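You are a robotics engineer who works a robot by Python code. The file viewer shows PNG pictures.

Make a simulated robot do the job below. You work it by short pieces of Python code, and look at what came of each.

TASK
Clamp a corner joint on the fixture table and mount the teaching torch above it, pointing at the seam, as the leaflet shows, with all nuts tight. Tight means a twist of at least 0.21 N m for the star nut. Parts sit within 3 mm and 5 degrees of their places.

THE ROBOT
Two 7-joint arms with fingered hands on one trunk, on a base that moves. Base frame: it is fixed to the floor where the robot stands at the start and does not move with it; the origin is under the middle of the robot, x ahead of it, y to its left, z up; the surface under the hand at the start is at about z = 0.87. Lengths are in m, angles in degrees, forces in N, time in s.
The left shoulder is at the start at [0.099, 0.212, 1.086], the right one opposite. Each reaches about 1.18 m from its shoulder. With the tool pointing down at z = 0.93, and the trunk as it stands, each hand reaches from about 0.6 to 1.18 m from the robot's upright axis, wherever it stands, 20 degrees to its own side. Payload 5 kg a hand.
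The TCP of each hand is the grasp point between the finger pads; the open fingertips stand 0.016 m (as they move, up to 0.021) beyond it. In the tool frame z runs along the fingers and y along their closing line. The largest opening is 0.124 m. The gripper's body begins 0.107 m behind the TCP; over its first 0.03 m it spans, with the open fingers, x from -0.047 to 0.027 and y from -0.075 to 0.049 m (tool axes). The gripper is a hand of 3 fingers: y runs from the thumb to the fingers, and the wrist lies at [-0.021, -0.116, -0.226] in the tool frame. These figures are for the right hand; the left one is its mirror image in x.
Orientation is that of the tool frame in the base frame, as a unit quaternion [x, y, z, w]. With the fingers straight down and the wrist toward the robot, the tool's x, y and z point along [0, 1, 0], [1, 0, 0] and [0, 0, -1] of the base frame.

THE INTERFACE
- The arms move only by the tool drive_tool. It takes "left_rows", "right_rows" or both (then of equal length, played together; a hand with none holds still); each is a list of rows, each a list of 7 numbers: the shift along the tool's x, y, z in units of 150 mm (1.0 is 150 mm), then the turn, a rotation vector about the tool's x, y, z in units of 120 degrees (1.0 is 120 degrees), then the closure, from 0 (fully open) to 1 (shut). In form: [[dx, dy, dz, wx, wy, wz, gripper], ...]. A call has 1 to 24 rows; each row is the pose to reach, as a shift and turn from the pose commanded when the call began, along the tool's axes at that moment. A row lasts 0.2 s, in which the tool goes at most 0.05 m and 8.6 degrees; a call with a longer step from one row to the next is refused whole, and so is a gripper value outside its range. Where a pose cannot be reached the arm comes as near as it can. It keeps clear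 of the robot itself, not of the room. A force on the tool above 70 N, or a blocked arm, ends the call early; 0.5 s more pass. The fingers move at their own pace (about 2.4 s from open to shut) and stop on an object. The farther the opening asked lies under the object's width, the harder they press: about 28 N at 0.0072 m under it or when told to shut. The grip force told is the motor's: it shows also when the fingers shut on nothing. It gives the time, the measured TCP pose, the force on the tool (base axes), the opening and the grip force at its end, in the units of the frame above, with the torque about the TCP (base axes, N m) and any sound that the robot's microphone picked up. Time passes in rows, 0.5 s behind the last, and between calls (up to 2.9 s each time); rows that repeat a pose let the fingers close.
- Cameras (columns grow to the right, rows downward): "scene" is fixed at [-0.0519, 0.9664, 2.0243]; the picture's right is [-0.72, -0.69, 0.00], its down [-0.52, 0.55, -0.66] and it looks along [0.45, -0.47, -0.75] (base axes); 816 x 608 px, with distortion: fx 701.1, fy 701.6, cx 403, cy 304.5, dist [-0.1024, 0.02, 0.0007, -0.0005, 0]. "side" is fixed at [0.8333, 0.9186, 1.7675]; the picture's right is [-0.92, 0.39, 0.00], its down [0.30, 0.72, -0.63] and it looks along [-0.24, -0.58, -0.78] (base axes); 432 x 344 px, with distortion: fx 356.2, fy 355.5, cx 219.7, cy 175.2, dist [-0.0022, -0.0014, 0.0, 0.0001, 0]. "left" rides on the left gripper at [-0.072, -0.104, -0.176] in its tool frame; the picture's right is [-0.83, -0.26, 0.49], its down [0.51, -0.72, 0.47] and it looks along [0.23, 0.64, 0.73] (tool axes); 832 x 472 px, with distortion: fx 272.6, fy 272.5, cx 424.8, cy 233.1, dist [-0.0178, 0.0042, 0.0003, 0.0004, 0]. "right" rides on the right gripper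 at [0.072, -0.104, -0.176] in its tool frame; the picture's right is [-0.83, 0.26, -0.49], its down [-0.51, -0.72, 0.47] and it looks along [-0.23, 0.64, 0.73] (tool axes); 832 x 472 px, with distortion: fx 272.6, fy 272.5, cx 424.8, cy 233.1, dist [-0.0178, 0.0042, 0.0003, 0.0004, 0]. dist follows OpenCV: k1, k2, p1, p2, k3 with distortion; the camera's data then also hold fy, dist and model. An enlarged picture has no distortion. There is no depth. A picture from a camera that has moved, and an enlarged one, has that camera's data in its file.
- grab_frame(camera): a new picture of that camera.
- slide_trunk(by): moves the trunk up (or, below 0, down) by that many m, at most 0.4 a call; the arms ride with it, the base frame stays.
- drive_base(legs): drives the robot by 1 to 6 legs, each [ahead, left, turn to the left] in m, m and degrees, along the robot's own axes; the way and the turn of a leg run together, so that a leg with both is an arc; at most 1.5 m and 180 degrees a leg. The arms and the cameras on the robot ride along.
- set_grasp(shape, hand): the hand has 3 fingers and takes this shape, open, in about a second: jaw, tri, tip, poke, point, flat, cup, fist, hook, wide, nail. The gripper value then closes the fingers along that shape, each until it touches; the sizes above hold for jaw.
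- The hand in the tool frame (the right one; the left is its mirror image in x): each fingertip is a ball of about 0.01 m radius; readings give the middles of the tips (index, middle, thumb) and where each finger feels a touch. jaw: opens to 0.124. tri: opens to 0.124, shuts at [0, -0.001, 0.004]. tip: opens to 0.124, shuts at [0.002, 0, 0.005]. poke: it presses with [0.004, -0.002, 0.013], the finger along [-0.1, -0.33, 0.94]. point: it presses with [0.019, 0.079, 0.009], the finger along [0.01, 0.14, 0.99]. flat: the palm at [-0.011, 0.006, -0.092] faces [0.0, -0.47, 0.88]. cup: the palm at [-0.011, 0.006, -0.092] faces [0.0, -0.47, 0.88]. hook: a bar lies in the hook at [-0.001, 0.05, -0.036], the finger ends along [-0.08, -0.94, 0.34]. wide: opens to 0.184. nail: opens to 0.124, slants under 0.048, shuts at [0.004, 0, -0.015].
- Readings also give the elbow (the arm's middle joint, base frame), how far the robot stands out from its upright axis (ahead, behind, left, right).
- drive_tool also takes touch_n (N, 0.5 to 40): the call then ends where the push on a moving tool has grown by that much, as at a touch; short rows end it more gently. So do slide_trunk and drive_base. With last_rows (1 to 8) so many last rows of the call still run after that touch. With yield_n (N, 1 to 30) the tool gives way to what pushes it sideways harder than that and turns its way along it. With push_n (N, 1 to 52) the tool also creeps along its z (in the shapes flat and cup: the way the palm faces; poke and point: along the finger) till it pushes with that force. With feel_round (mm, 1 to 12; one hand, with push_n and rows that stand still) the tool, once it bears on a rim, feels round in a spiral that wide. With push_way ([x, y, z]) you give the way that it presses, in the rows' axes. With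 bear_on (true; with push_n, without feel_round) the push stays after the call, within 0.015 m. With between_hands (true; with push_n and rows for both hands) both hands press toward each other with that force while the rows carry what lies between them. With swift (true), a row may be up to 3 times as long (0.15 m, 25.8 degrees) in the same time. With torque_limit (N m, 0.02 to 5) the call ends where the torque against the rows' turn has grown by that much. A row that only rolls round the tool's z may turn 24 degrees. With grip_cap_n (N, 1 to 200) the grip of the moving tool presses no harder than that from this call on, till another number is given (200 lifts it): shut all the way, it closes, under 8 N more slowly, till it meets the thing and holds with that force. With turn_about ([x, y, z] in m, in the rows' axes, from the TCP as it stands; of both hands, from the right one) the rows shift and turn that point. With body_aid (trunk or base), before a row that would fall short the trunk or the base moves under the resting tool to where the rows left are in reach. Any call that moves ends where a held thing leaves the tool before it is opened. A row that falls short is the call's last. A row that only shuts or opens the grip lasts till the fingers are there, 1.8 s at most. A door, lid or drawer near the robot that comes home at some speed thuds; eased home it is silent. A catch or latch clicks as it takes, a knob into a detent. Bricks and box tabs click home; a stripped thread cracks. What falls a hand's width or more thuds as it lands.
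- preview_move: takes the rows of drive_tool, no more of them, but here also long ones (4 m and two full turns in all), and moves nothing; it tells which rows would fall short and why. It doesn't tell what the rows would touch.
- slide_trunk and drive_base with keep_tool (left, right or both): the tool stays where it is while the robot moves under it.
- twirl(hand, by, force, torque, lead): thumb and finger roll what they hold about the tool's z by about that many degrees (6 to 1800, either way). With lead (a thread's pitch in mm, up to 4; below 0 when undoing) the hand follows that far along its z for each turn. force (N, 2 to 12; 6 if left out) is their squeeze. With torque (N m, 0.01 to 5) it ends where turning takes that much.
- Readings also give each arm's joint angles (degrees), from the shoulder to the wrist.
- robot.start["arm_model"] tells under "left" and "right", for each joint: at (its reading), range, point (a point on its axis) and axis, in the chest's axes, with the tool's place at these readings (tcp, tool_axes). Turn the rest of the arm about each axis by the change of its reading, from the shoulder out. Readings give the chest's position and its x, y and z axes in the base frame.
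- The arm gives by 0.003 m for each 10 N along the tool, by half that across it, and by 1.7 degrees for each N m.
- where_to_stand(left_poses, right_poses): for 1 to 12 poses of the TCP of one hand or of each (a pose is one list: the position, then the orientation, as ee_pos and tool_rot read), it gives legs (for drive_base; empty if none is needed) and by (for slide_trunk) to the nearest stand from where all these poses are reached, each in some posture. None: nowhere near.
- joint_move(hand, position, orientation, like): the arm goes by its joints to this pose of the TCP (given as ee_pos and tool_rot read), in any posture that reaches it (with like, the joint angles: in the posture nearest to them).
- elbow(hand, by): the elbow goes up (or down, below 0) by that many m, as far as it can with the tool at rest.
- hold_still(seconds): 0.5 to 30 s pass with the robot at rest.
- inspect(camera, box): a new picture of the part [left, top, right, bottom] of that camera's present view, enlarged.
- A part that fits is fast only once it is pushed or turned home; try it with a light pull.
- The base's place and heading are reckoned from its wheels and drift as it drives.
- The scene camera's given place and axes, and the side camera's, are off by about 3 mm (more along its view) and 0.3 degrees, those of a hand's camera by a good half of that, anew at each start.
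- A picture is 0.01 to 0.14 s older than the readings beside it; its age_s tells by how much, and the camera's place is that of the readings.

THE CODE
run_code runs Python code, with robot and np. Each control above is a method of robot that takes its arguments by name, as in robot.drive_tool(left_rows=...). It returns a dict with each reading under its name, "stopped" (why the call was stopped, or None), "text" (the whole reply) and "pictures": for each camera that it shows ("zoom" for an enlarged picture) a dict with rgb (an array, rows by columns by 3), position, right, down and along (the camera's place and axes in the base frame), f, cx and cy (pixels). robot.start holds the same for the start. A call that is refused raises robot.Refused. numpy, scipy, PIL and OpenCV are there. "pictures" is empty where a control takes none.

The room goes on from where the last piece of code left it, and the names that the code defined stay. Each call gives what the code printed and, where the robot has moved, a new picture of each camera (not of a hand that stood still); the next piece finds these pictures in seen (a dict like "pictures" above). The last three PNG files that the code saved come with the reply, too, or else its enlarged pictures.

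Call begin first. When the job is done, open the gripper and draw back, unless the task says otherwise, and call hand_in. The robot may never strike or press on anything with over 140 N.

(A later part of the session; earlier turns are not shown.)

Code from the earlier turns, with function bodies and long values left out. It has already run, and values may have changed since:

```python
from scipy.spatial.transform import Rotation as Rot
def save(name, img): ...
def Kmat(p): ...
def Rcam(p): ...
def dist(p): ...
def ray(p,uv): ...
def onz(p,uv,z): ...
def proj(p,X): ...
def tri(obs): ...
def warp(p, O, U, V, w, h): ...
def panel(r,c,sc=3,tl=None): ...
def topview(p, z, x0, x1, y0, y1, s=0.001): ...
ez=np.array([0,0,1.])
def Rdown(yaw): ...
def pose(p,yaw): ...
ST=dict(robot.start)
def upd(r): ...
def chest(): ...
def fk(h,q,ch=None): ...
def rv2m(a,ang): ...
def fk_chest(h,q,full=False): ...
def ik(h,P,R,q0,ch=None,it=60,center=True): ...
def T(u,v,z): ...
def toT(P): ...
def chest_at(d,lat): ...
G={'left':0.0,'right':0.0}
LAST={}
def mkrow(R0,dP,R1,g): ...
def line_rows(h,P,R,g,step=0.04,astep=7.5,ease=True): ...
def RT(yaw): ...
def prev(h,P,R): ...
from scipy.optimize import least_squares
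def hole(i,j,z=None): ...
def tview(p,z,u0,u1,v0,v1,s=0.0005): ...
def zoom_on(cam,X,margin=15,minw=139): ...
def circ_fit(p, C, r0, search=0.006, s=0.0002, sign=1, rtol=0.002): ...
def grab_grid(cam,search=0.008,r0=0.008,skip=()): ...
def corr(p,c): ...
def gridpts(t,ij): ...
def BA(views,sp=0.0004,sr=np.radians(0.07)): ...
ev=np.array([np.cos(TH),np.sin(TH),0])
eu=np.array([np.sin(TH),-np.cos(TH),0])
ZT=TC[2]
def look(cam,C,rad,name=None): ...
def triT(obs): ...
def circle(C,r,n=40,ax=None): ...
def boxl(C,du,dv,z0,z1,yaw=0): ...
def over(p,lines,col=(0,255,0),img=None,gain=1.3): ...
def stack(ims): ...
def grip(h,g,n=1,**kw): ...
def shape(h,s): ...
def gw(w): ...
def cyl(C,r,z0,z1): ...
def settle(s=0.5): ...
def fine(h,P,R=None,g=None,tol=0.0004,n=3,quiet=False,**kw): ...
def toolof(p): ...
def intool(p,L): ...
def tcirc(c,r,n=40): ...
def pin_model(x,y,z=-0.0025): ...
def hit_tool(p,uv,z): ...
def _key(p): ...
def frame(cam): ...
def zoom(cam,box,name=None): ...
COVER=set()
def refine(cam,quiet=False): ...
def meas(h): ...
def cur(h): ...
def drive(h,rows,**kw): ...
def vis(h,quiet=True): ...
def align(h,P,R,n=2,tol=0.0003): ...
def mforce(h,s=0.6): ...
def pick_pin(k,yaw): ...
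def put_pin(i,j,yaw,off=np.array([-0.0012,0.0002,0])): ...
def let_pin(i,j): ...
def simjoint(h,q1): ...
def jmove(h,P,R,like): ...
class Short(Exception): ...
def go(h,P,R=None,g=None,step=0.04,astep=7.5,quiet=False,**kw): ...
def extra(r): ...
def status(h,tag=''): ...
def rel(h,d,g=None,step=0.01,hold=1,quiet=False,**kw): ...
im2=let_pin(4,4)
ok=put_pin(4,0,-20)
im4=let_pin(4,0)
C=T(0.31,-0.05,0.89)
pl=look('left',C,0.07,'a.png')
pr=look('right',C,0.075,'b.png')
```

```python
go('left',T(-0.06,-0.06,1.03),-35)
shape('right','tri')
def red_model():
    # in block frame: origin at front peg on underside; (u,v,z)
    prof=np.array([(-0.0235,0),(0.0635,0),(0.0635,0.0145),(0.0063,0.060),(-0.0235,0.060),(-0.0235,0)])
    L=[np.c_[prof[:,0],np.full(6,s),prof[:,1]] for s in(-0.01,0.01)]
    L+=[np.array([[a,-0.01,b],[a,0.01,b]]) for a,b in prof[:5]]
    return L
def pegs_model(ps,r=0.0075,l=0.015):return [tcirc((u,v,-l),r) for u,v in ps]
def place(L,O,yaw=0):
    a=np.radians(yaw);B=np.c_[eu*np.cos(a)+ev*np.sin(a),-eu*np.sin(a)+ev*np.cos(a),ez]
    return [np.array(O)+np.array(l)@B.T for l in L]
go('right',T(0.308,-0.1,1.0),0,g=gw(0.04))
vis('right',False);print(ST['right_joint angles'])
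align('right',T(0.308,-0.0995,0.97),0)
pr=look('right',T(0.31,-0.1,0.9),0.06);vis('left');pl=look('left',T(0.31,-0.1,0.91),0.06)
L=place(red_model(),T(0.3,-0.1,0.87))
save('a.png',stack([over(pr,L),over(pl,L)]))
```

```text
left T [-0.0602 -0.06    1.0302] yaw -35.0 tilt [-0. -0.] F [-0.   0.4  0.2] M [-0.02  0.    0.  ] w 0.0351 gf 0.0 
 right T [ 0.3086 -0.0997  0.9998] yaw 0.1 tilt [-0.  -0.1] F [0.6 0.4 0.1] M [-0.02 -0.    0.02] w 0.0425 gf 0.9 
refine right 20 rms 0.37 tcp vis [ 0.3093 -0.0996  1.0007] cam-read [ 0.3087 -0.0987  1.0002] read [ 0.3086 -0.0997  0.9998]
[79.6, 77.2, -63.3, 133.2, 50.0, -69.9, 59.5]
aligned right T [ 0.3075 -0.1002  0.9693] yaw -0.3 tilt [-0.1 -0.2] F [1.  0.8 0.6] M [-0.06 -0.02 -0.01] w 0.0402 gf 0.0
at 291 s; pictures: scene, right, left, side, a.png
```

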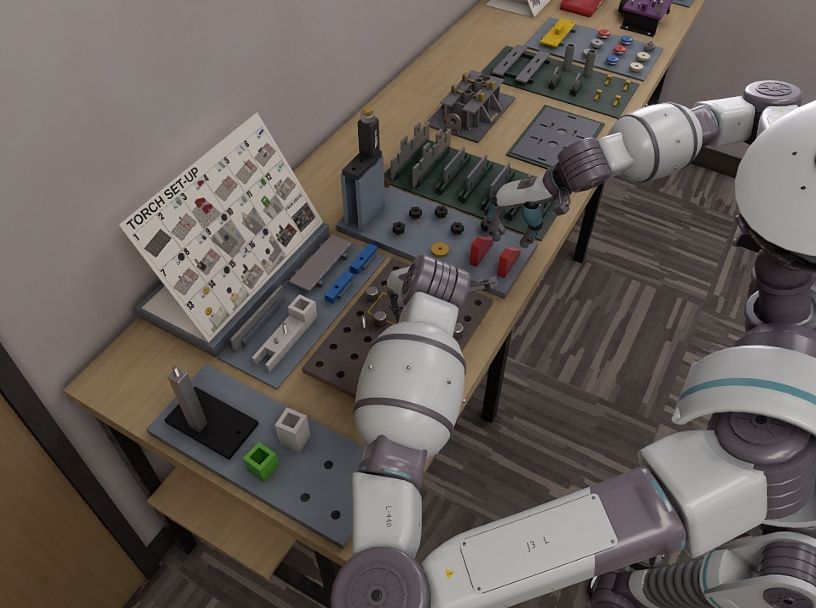

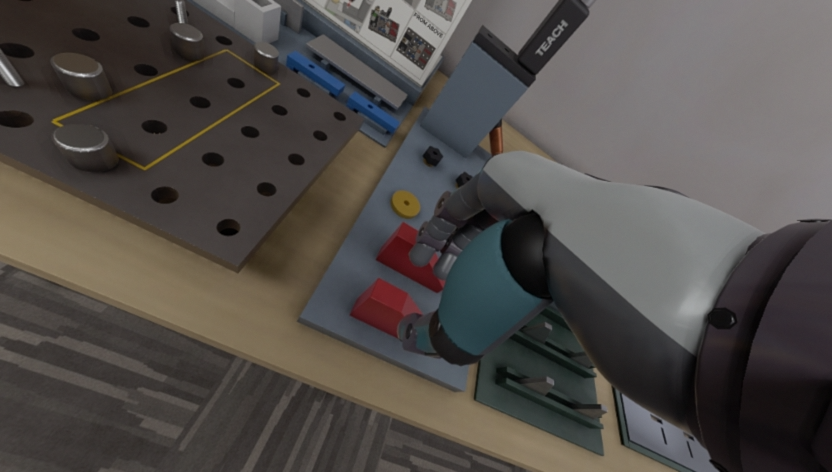

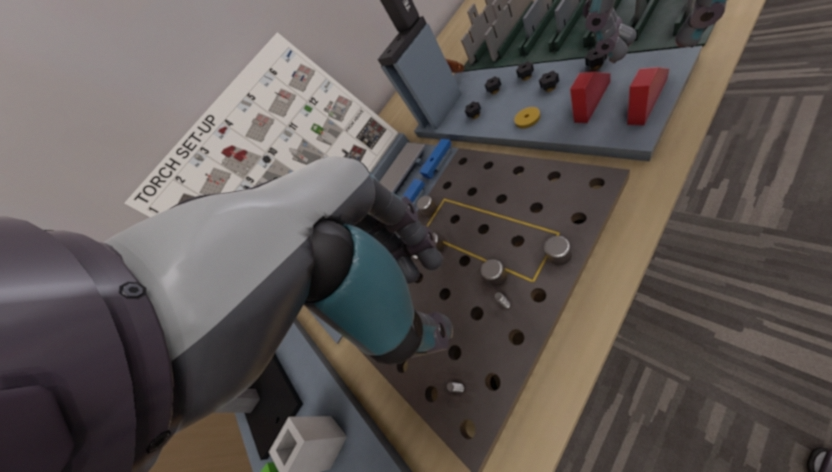

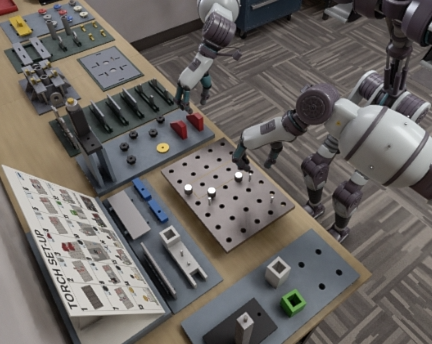

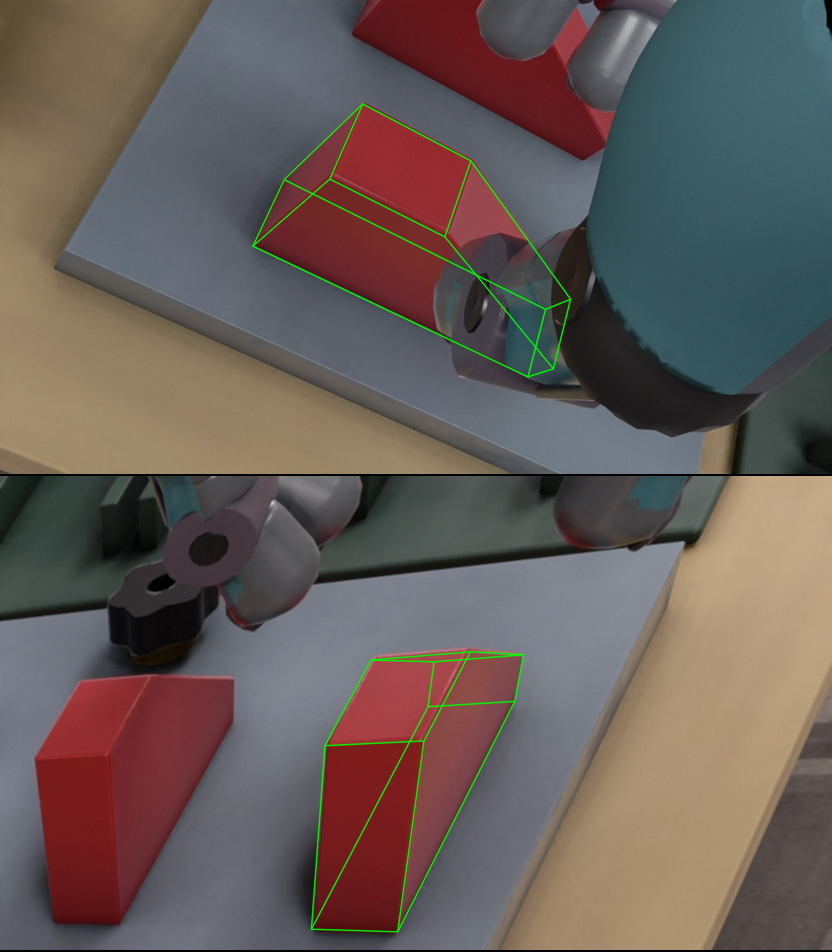

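```python
HELD={}
def Bmat(yaw):
    a=np.radians(yaw);return np.c_[eu*np.cos(a)+ev*np.sin(a),-eu*np.sin(a)+ev*np.cos(a),ez]
def hold(h,O,yaw=0):
    P,R=cur(h);HELD[h]=(R.T@(np.array(O)-P),R.T@Bmat(yaw))
def objpose(h):
    P,R=cur(h);o,B=HELD[h];return P+R@o,R@B
def held_lines(h,L,p=None):
    P,R=toolof(p) if (p is not None and p['cam']==h) else cur(h)
    o,B=HELD[h];return [P+R@o+np.array(l)@(R@B).T for l in L]
def tool_for(h,O,yaw=0,B=None):
    o,Bt=HELD[h];R=(Bmat(yaw) if B is None else B)@Bt.T;return np.array(O)-R@o,R
def objstat(h):
    O,B=objpose(h);Bt=Bmat(0).T@B
    print('  obj',toT(O),'yaw %.2f'%np.degrees(np.arctan2(Bt[1,0],Bt[0,0])),'up leans (u,v)',np.round(np.degrees(Bt[:2,2]),2))
def fit_held(h,obs,sp=0.003,sr=3.0):
    # obs: (picture, model point, pixel)
    o0,B0=HELD[h]
    TP=[toolof(p) if p['cam']==h else cur(h) for p,_,_ in obs]
    def res(x):
        o=o0+x[:3];B=Rot.from_rotvec(x[3:]).as_matrix()@B0;out=[]
        for (p,m,uv),(P,R) in zip(obs,TP):
            X=P+R@(o+B@np.array(m));out.append((proj(p,X)[0]-uv)*np.linalg.norm(X-p['position'])/p['f']/0.0003)
        return np.r_[np.concatenate(out),x[:3]/sp,x[3:]/np.radians(sr)]
    s=least_squares(res,np.zeros(6),x_scale=0.001);x=s.x
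    HELD[h]=(o0+x[:3],Rot.from_rotvec(x[3:]).as_matrix()@B0)
    print('fit shift mm',np.round(x[:3]*1000,1),'deg',np.round(np.degrees(x[3:]),1),'res mm',np.round(s.fun[:-6]*0.3,1))
def view2(h,L,C,rad,extra_lines=(),name='a.png'):
    o='left' if h=='right' else 'right'
    vis(h);p1=look(h,C,rad);vis(o);p2=look(o,C,rad)
    ims=[]
    for p in(p1,p2):
        im=over(p,held_lines(h,L,p));ims.append(over(p,extra_lines,(0,200,255),im))
    save(name,stack(ims));return p1,p2
r=rel('right',(0,0,-0.057),touch_n=4);assert not r['stopped']
vis('right');hold('right',T(0.3,-0.1,0.87))
grip('right',1.0,3,grip_cap_n=20);status('right');print(ST['right_fingertips'],LAST['r'].get('right_touch'))
rel('right',(0,0,0.018),step=0.003);rel('right',(0,0,0.06),step=0.015)
RED=red_model()+pegs_model([(0,0),(0.05,0)])
p1,p2=view2('right',RED,objpose('right')[0]+ez*0.02,0.06)
```

```text
right T [ 0.3075 -0.1     0.9125] yaw -0.3 tilt [-0.1 -0.1] F [-0.7  0.1 -0.3] M [-0.01 -0.01 -0.01] w 0.0401 gf 0.1 
 right T [ 0.3072 -0.0995  0.9126] yaw -0.3 tilt [-0.1 -0.2] F [-0.1  0.5  0.1] M [ 0.05 -0.    0.01] w 0.0158 gf 19.8 
[[0.0119, 0.0173, 0.0051], [-0.0136, 0.0159, 0.0053], [0.0006, -0.0171, 0.0023]] [[0.0118, 0.01, 0.0052], [-0.0135, 0.0089, 0.0055], [-0.0004, -0.0102, 0.0024]]
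 right T [ 0.3072 -0.0995  0.9306] yaw -0.3 tilt [-0.1 -0.1] F [ 1.2 -0.1 -2. ] M [-0.01  0.    0.01] w 0.0155 gf 19.7 
 right T [ 0.307  -0.0992  0.9904] yaw -0.3 tilt [-0.1 -0.1] F [ 0.1  0.4 -1.9] M [0.02 0.04 0.  ] w 0.0155 gf 20.0
at 299 s; pictures: scene, right, side, a.png
```

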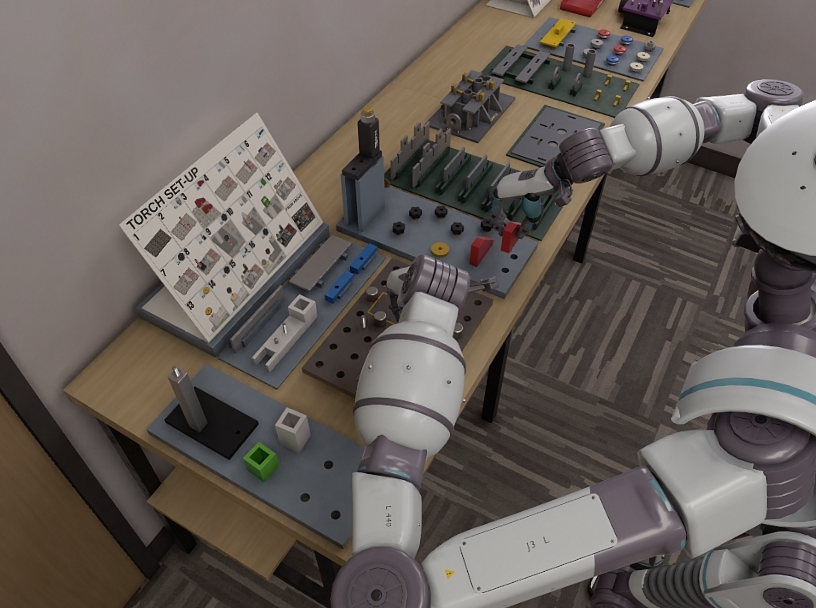

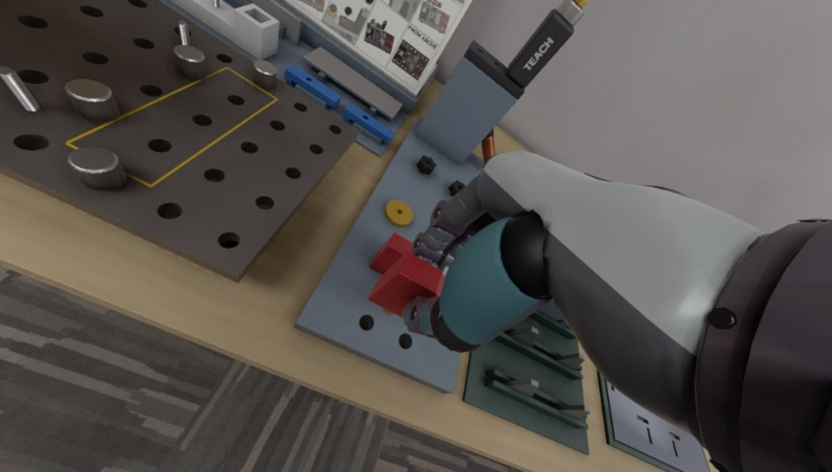

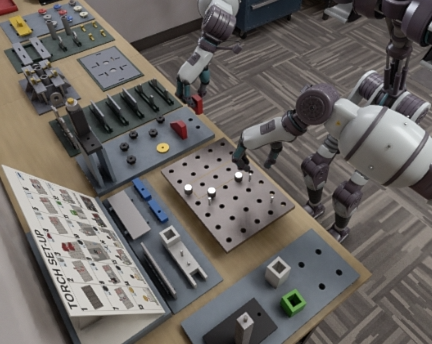

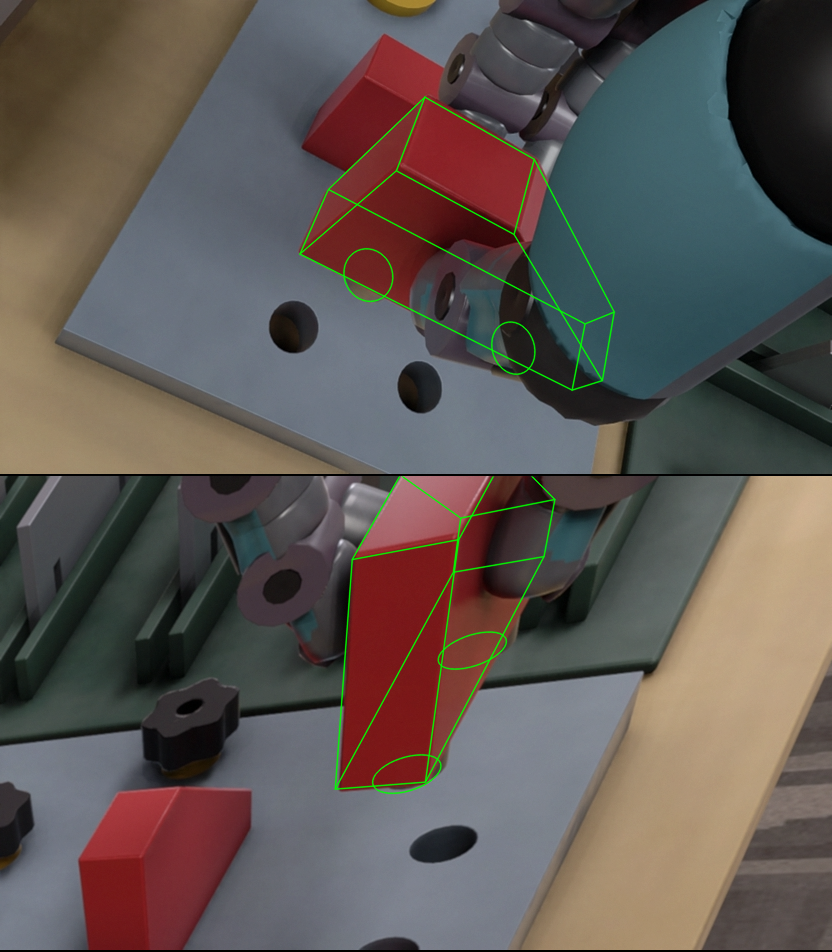

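```python
print(toT(onz(p1,[(293,327),(420,387)],0.87)))
go('left',T(-0.12,-0.02,1.0),-35)
P,R=tool_for('right',hole(5,3,0.955))
go('right',cur('right')[0]+ez*0.02,quiet=True)
go('right',P,R)
P,R=tool_for('right',hole(5,3,ZT+0.022));align('right',P,R);objstat('right')
p1,p2=view2('right',RED,hole(5,3,0.94),0.05,[circle(hole(5,3),0.008),circle(hole(6,3),0.008)])
```

```text
[[ 0.3002 -0.1005  0.87  ]
 [ 0.3505 -0.1003  0.87  ]]
 left T [-0.1201 -0.02    1.    ] yaw -35.0 tilt [-0. -0.] F [0.9 0.6 0.1] M [ 0.02 -0.   -0.01] w 0.0351 gf 0.0 
 right T [0.1068 0.0503 0.9973] yaw -0.3 tilt [-0.1 -0.1] F [ 0.3  0.9 -1.8] M [-0.01  0.07  0.  ] w 0.0155 gf 19.5 
aligned right T [0.1072 0.0503 0.9701] yaw -0.3 tilt [-0.2  0.1] F [-0.1 -0.8 -2.3] M [0.01 0.03 0.01] w 0.0154 gf 19.6 
  obj [0.0999 0.05   0.9275] yaw 0.00 up leans (u,v) [ 0.13 -0.23]
at 304 s; pictures: scene, right, left, side, a.png
```

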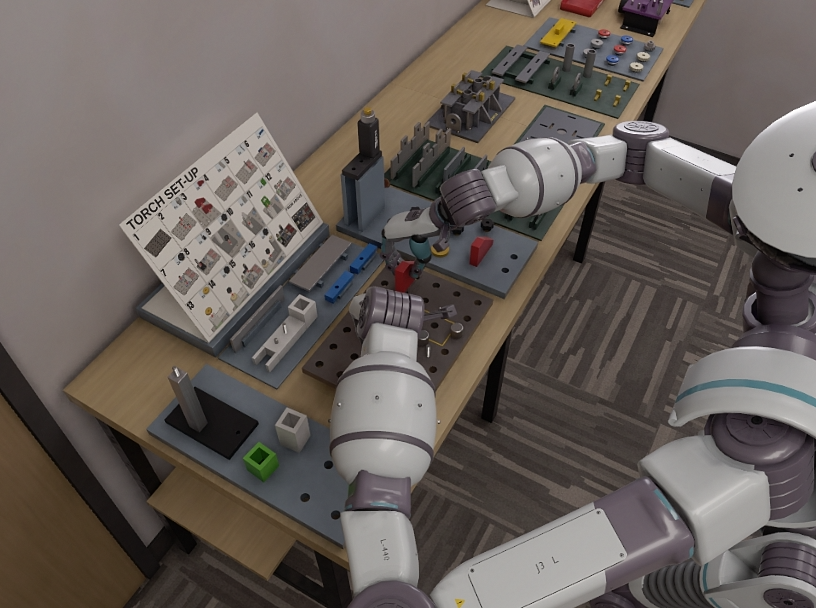

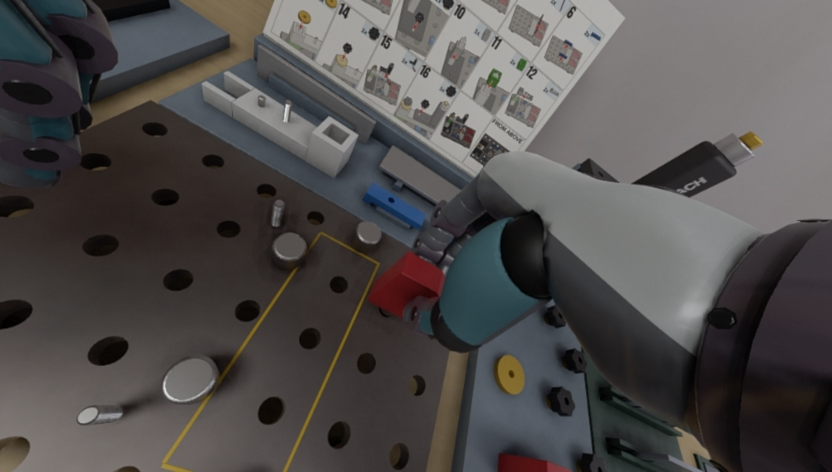

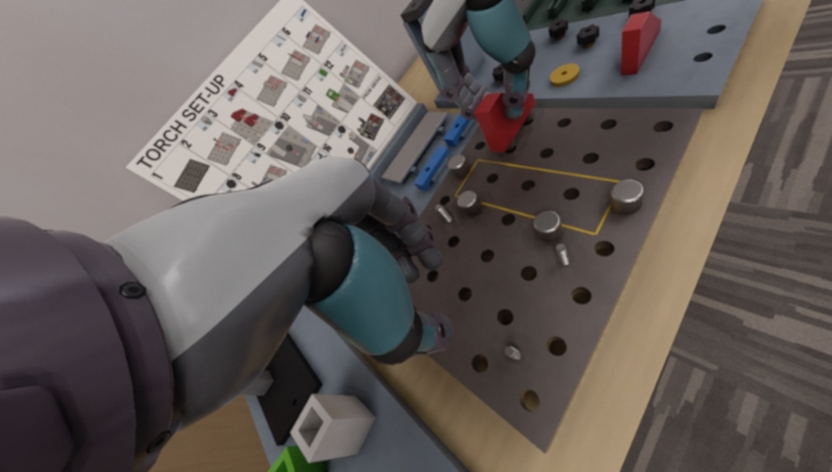

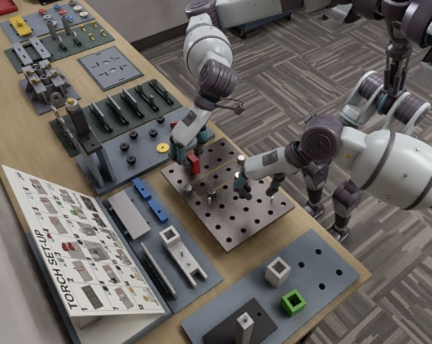

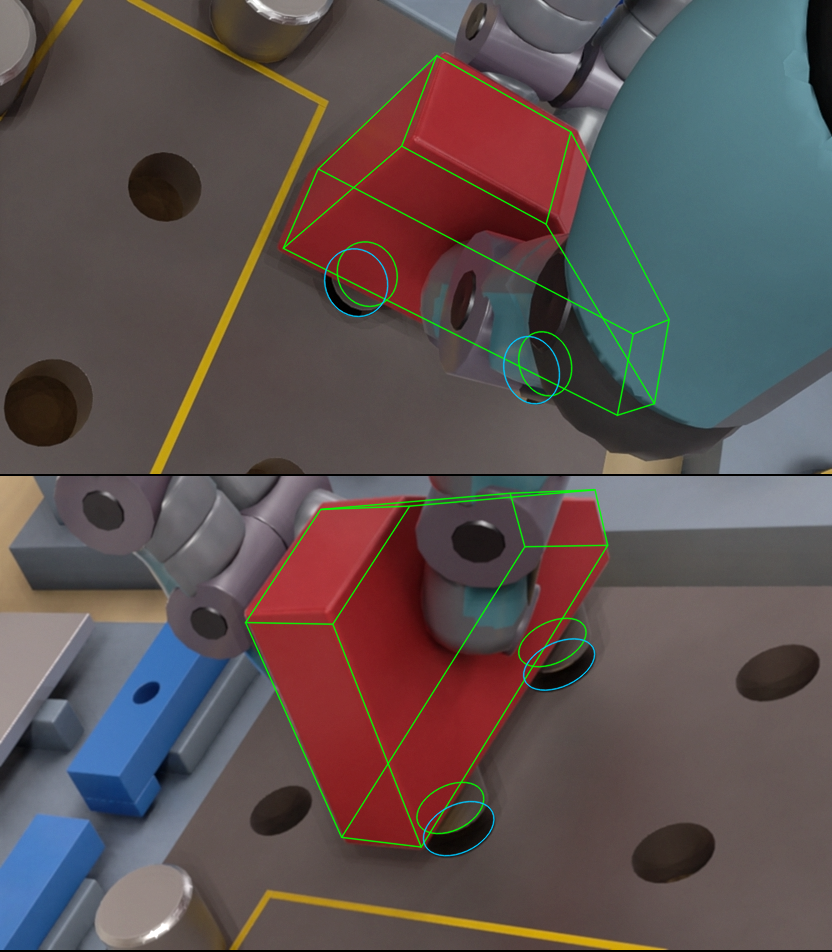

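```python
RC=dict(tlf=(-0.0235,0.0095,0.06),tln=(-0.0235,-0.0095,0.06),kf=(0.0063,0.0095,0.06),kn=(0.0063,-0.0095,0.06),bln=(-0.0235,-0.01,0),blf=(-0.0235,0.01,0),ebn=(0.0635,-0.01,0),etn=(0.0635,-0.01,0.0145))
fit_held('right',[(p1,RC['tlf'],(443,53)),(p1,RC['tln'],(413,140)),(p1,RC['kf'],(579,133)),(p1,RC['kn'],(563,233)),(p1,RC['bln'],(278,245)),
 (p2,RC['tlf'],(251,135)),(p2,RC['tln'],(331,139)),(p2,RC['blf'],(343,364)),(p2,RC['bln'],(423,373)),(p2,RC['ebn'],(608,82)),(p2,RC['etn'],(596,24))])
objstat('right')
P,R=tool_for('right',hole(5,3,ZT+0.02));align('right',P,R);objstat('right')
p1,p2=view2('right',RED,hole(5,3,0.94),0.05,[circle(hole(5,3),0.008),circle(hole(6,3),0.008)])
```

```text
fit shift mm [ 1.1 -0.8 -0.1] deg [ 1.2  2.6 -0.5] res mm [ 0.4  1.   0.2  0.7 -0.6  0.6 -1.5 -1.8  0.2  0.7 -0.5  0.3  0.1 -0.8 -0.4 -0.4 -0.5 -0.6  0.1 -0.   0.   0.2]
  obj [0.0988 0.0492 0.9277] yaw 0.47 up leans (u,v) [2.7  0.96]
aligned right T [0.1069 0.0507 0.9683] yaw -0.9 tilt [2.8 1. ] F [ 0.4 -0.5 -1.9] M [0.   0.01 0.  ] w 0.0154 gf 20.2 
  obj [0.1009 0.0504 0.9255] yaw -0.08 up leans (u,v) [-0.32  0.02]
at 305 s; pictures: scene, right, side, a.png
```

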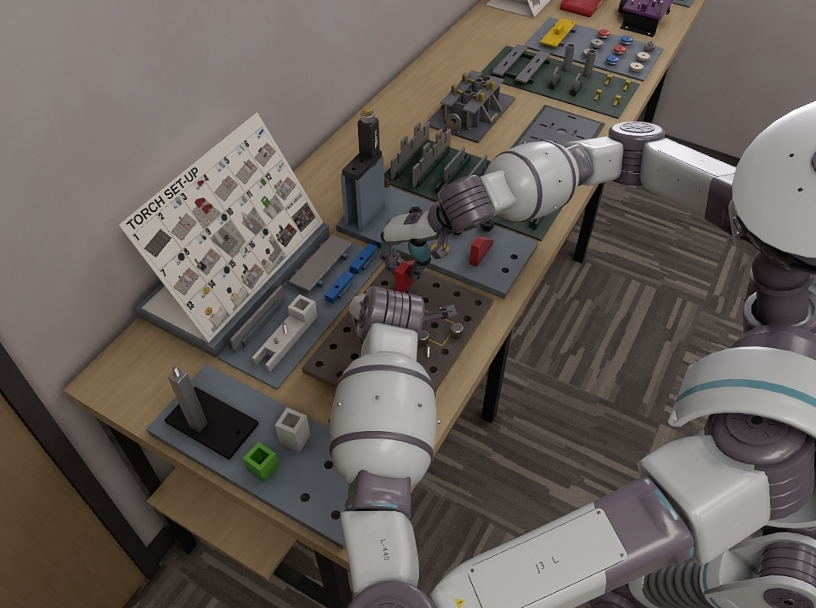

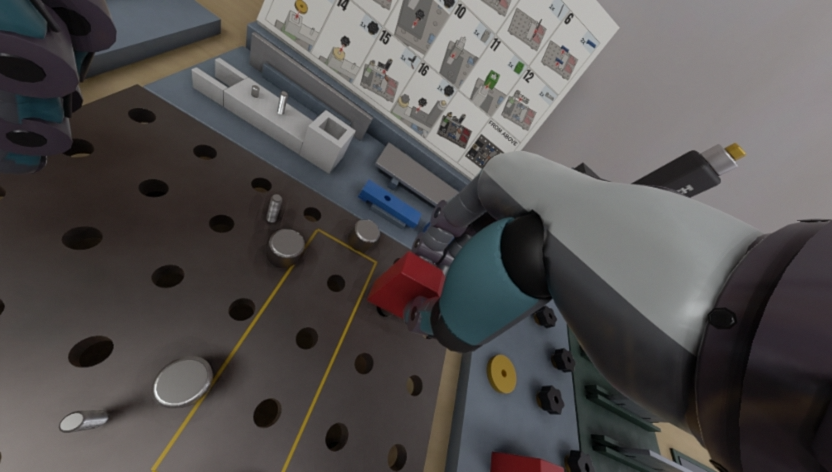

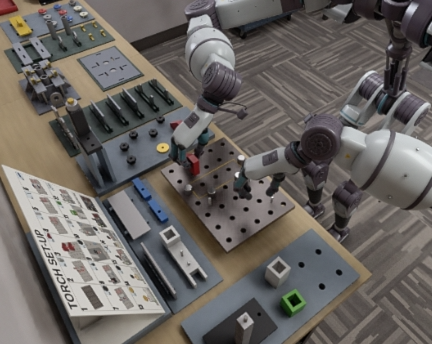

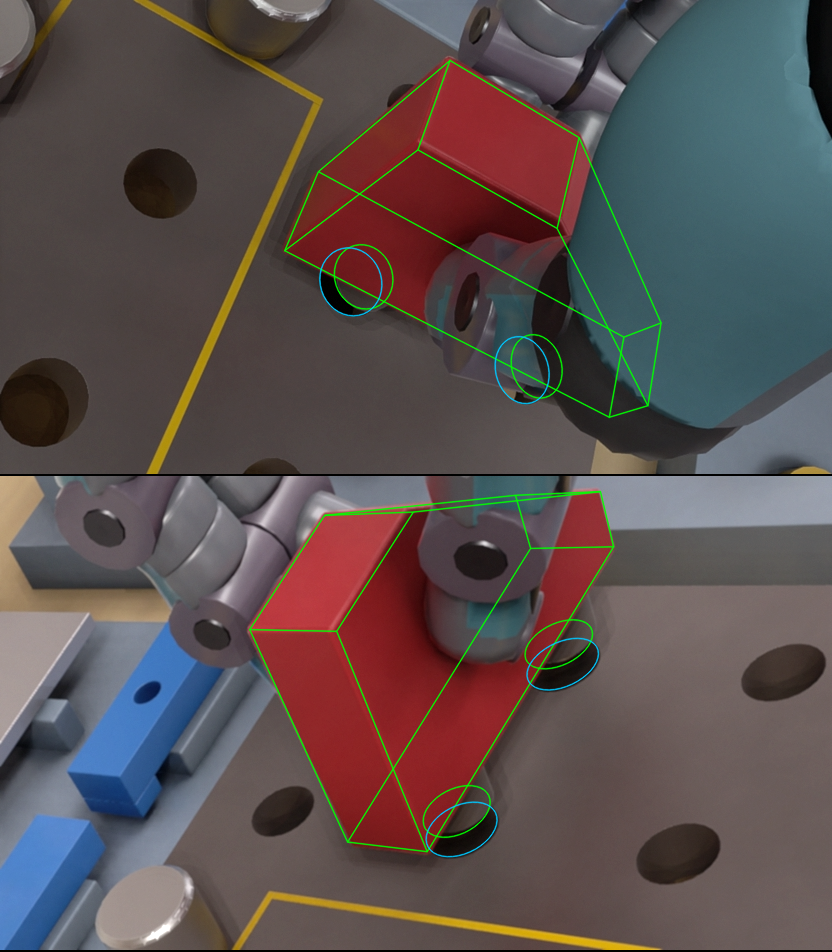

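```python
def insert(h,zseat,dz=None,touch=4,push=6,fr=2,tol=0.002,step=0.002):
    z0=objpose(h)[0][2]
    r=rel(h,(0,0,zseat-z0-0.003),step=step,touch_n=touch,quiet=True);vis(h);status(h);objstat(h)
    if objpose(h)[0][2]>zseat+tol and fr:
        r=drive(h,[[0,0,0,0,0,0,G[h]]]*3,push_n=push,feel_round=fr);extra(r);vis(h);status(h);objstat(h)
    return objpose(h)[0][2]<zseat+tol
rel('right',(-0.0008,0,0),quiet=True)
ok=insert('right',ZT);print(ok)
p1,p2=view2('right',RED,hole(5,3,0.93),0.05,place(red_model(),hole(5,3)))
```

```text
right T [0.1063 0.0499 0.9622] yaw -0.8 tilt [2.9 1. ] F [ 0.  -0.3 -2.5] M [-0.03 -0.   -0.03] w 0.0154 gf 19.7 STOP: stopped in row 6 (right hand): the force on the tool changed by as much as was asked; the comma
  obj [0.1003 0.0495 0.9193] yaw -0.07 up leans (u,v) [-0.39  0.04]
   >> the right tool went since the first touch: [0.0012, -0.0001, -0.0002]
 right T [0.1073 0.0514 0.9482] yaw -0.7 tilt [2.8 1.1] F [1.4 0.4 0.4] M [-0.06 -0.01  0.02] w 0.0161 gf 20.0 
  obj [0.1012 0.0511 0.9053] yaw 0.05 up leans (u,v) [-0.32 -0.03]
True
at 325 s; pictures: scene, right, side, a.png
```

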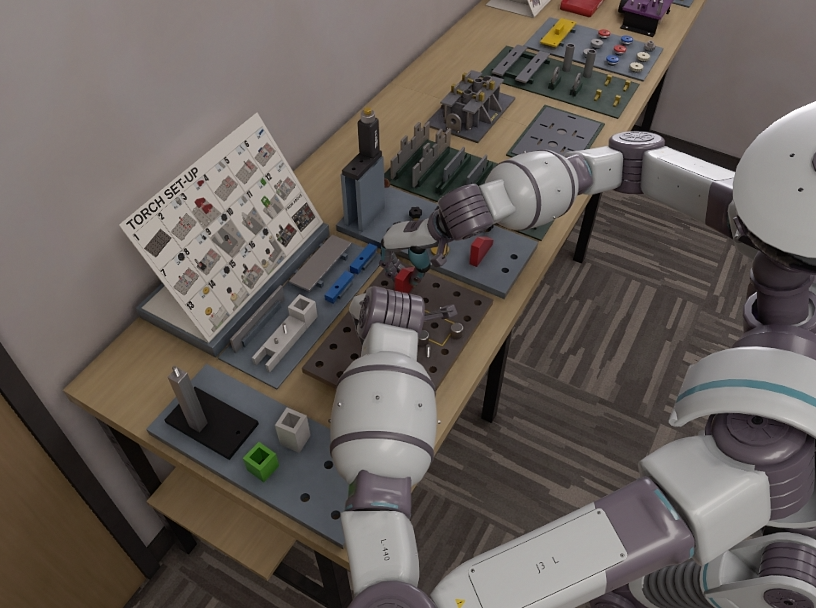

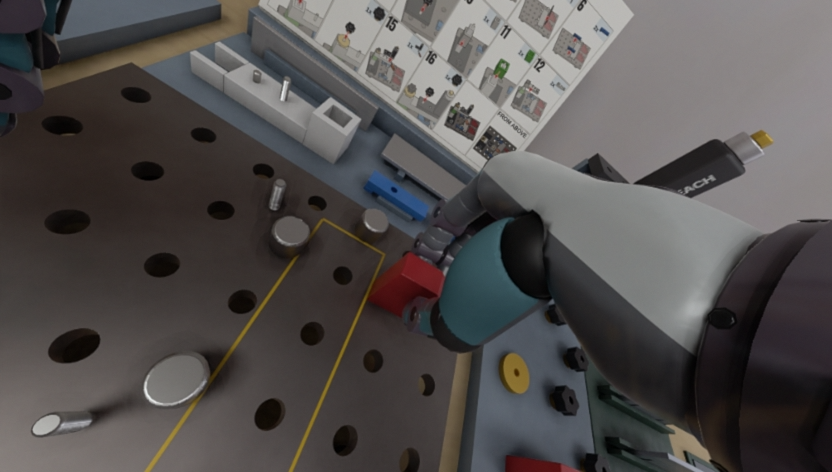

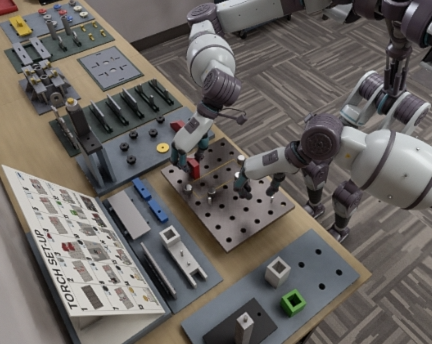

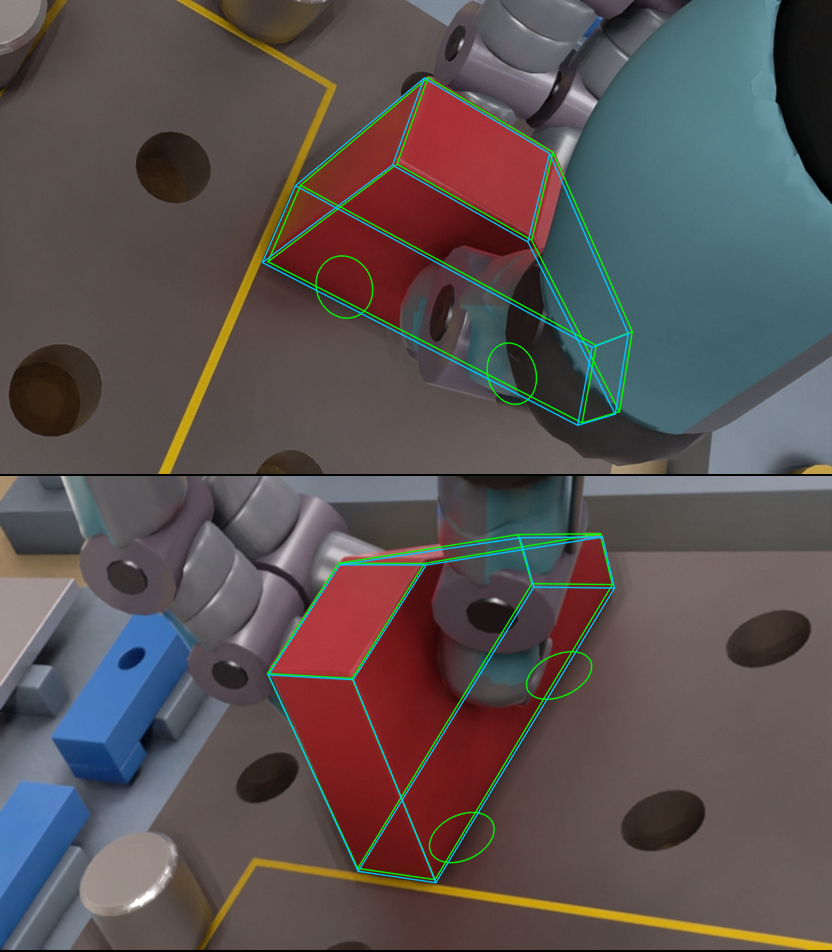

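```python
grip('right',gw(0.038),2);rel('right',(0,0,0.065),step=0.015,quiet=True)
COVER|={(5,3),(6,3)}
go('right',T(0.312,-0.03,1.01),0,g=gw(0.04))
align('right',T(0.312,-0.0298,0.965),0)
r=rel('right',(0,0,-0.056),touch_n=4);assert not r['stopped']
vis('right');hold('right',T(0.3003,-0.0302,0.87))
grip('right',1.0,3,grip_cap_n=26);status('right');print(ST['right_fingertips'],LAST['r'].get('right_touch'))
rel('right',(0,0,0.018),step=0.003,quiet=True);rel('right',(0,0,0.07),step=0.015)
P,R=tool_for('right',hole(5,1,0.958));go('right',P,R,step=0.025)
P,R=tool_for('right',hole(5,1,ZT+0.02));align('right',P,R);objstat('right')
p1,p2=view2('right',RED,hole(5,1,0.94),0.05,[circle(hole(5,1),0.008),circle(hole(6,1),0.008)])
```

```text
right T [ 0.312  -0.0296  1.009 ] yaw -0.1 tilt [-0.1  0.1] F [-0.  -0.9 -0.1] M [-0.03  0.04  0.03] w 0.0403 gf 0.0 
aligned right T [ 0.3122 -0.0299  0.9655] yaw -0.1 tilt [-0.2  0.1] F [ 0.5 -0.   1.1] M [-0.01 -0.02  0.02] w 0.0403 gf 0.0 
 right T [ 0.3124 -0.0299  0.9094] yaw -0.1 tilt [-0.1  0.1] F [0.2 0.  0.8] M [-0.02 -0.04  0.01] w 0.0403 gf 0.1 
 right T [ 0.3132 -0.0298  0.9091] yaw -0.2 tilt [-0.1  0.1] F [0.4 0.3 0.5] M [0.   0.   0.01] w 0.0159 gf 26.3 
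[[0.0125, 0.0165, 0.005], [-0.0128, 0.0167, 0.0046], [0.0005, -0.0173, 0.0024]] [[0.0122, 0.0099, 0.0053], [-0.0128, 0.0098, 0.0036], [-0.0006, -0.0096, 0.0029]]
 right T [ 0.3129 -0.0298  0.997 ] yaw -0.2 tilt [-0.1  0.1] F [-1.  -0.9 -2.5] M [-0.    0.03 -0.04] w 0.0151 gf 26.0 
 right T [ 0.1123 -0.0492  0.9971] yaw -0.2 tilt [-0.1  0.1] F [ 0.2 -0.  -2.6] M [ 0.05 -0.    0.01] w 0.0151 gf 26.1 
aligned right T [ 0.113  -0.0499  0.9645] yaw -0.2 tilt [-0.2  0.1] F [-0.8 -0.6 -2.8] M [-0.   -0.01  0.01] w 0.0152 gf 26.1 
  obj [ 0.1001 -0.0504  0.9254] yaw -0.02 up leans (u,v) [0.06 0.02]
at 345 s; pictures: scene, right, side, a.png
```

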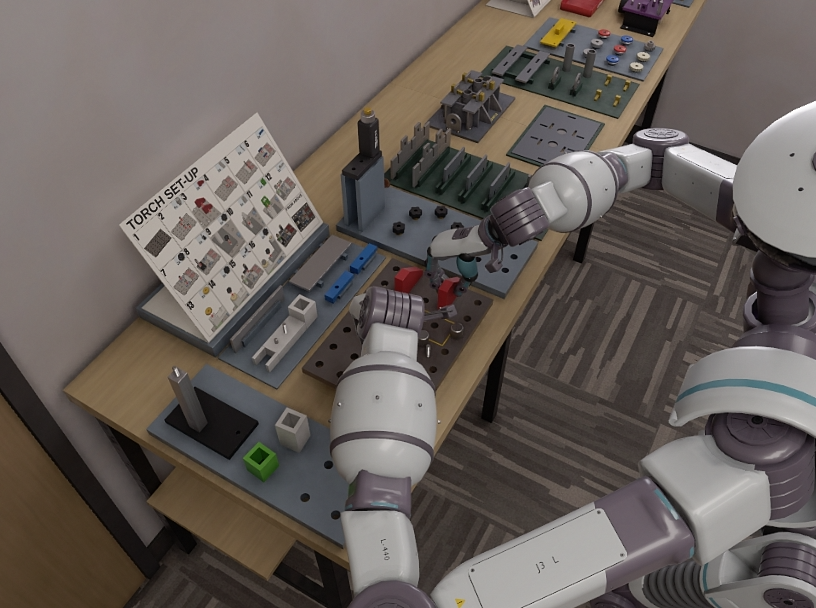

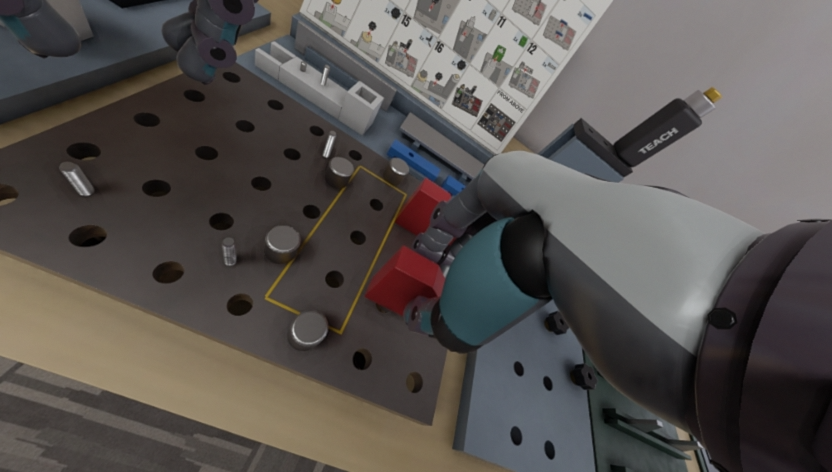

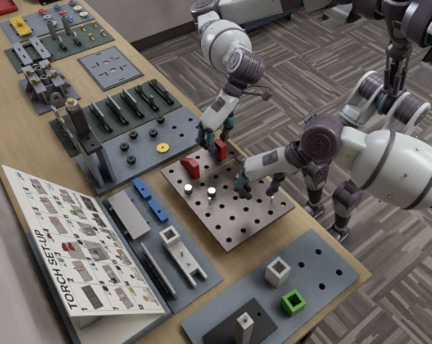

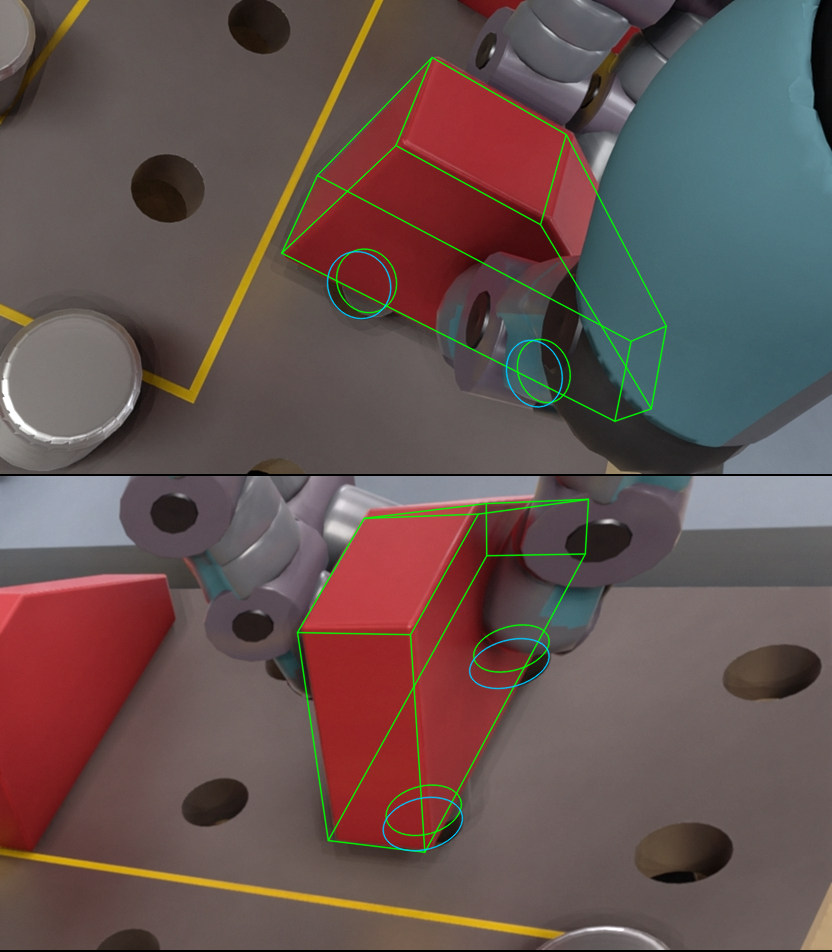

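```python
fit_held('right',[(p1,RC['tlf'],(437,58)),(p1,RC['tln'],(404,142)),(p1,RC['bln'],(282,254)),
 (p2,RC['tlf'],(302,152)),(p2,RC['tln'],(411,153)),(p2,RC['blf'],(335,365)),(p2,RC['bln'],(432,374))],sr=1.5)
objstat('right')
P,R=tool_for('right',hole(5,1,ZT+0.019)+eu*0.0005+ev*0.0003);align('right',P,R);objstat('right')
ok=insert('right',ZT);print(ok)
p1,p2=view2('right',RED,hole(5,1,0.93),0.05,place(red_model(),hole(5,1)))
```

```text
fit shift mm [-0.  -1.2 -0.3] deg [ 1.2  0.7 -0.4] res mm [-0.4  0.4 -0.3  0.3 -0.4  0.7 -0.1 -0.1 -0.4 -0.4 -0.4 -0.3 -0.2 -0.1]
  obj [ 0.1001 -0.0515  0.9258] yaw 0.33 up leans (u,v) [0.8  1.22]
aligned right T [ 0.1133 -0.0488  0.9637] yaw -0.7 tilt [0.7 1.7] F [ 0.7  1.  -2.6] M [-0.01 -0.03 -0.03] w 0.0152 gf 25.9 
  obj [ 0.101  -0.0492  0.9248] yaw -0.19 up leans (u,v) [-0.03 -0.4 ]
 right T [ 0.1123 -0.049   0.9444] yaw -0.7 tilt [0.6 1.6] F [-0.9  0.  -2.1] M [-0.05  0.04 -0.02] w 0.0154 gf 25.8 STOP: stopped in row 13 (right hand): the force on the tool changed by as much as was asked; the comm
  obj [ 0.0999 -0.0494  0.9055] yaw -0.19 up leans (u,v) [ 0.02 -0.32]
True
at 349 s; pictures: scene, right, side, a.png
```

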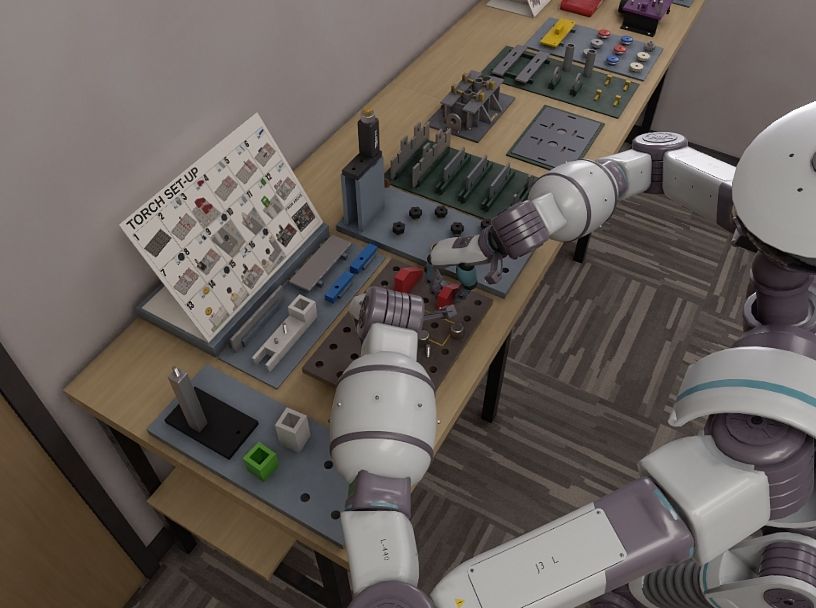

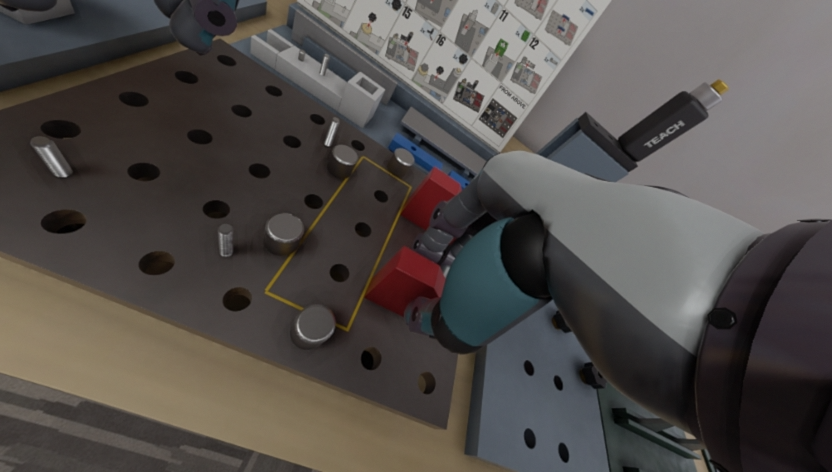

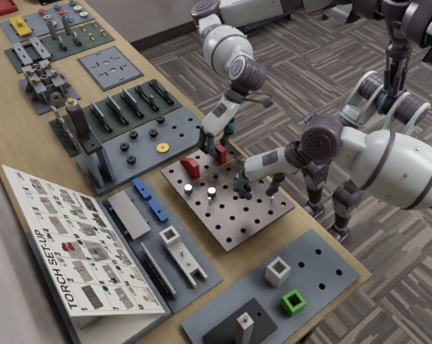

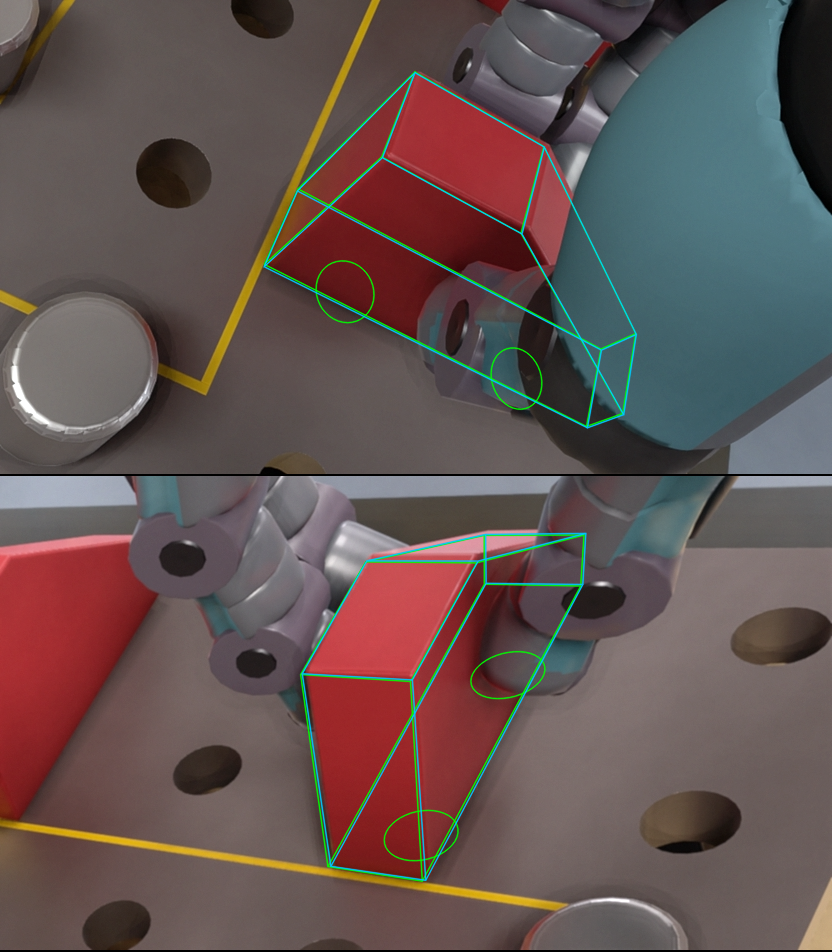

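```python
grip('right',gw(0.038),2);rel('right',(0,0,0.09),step=0.015,quiet=True)
COVER|={(5,1),(6,1)}
go('left',T(-0.17,0.1,1.03),-15)
go('right',T(0.19,0.13,1.05),15)
vis('left',False);vis('right',False)
C=T(0.1,0.26,0.88)
pl=look('left',C,0.09,'a.png');pr=look('right',C,0.09,'b.png');ps=look('scene',C,0.1,'c.png')
```

```text
left T [-0.1706  0.0999  1.0304] yaw -15.0 tilt [-0. -0.] F [ 0.4 -0.1  0.5] M [ 0.01  0.01 -0.01] w 0.0351 gf 0.1 
 right T [0.1899 0.1297 1.0499] yaw 15.0 tilt [-0.   0.1] F [-1.  -0.2  0.2] M [-0.03 -0.02  0.02] w 0.0396 gf 0.1 
refine left 17 rms 0.49 tcp vis [-0.1703  0.0998  1.0307] cam-read [-0.1715  0.0992  1.0326] read [-0.1706  0.0999  1.0304]
refine right 14 rms 0.29 tcp vis [0.1894 0.1302 1.0508] cam-read [0.1897 0.1307 1.0506] read [0.1899 0.1297 1.0499]
at 355 s; pictures: scene, right, left, side, a.png, b.png, c.png
```

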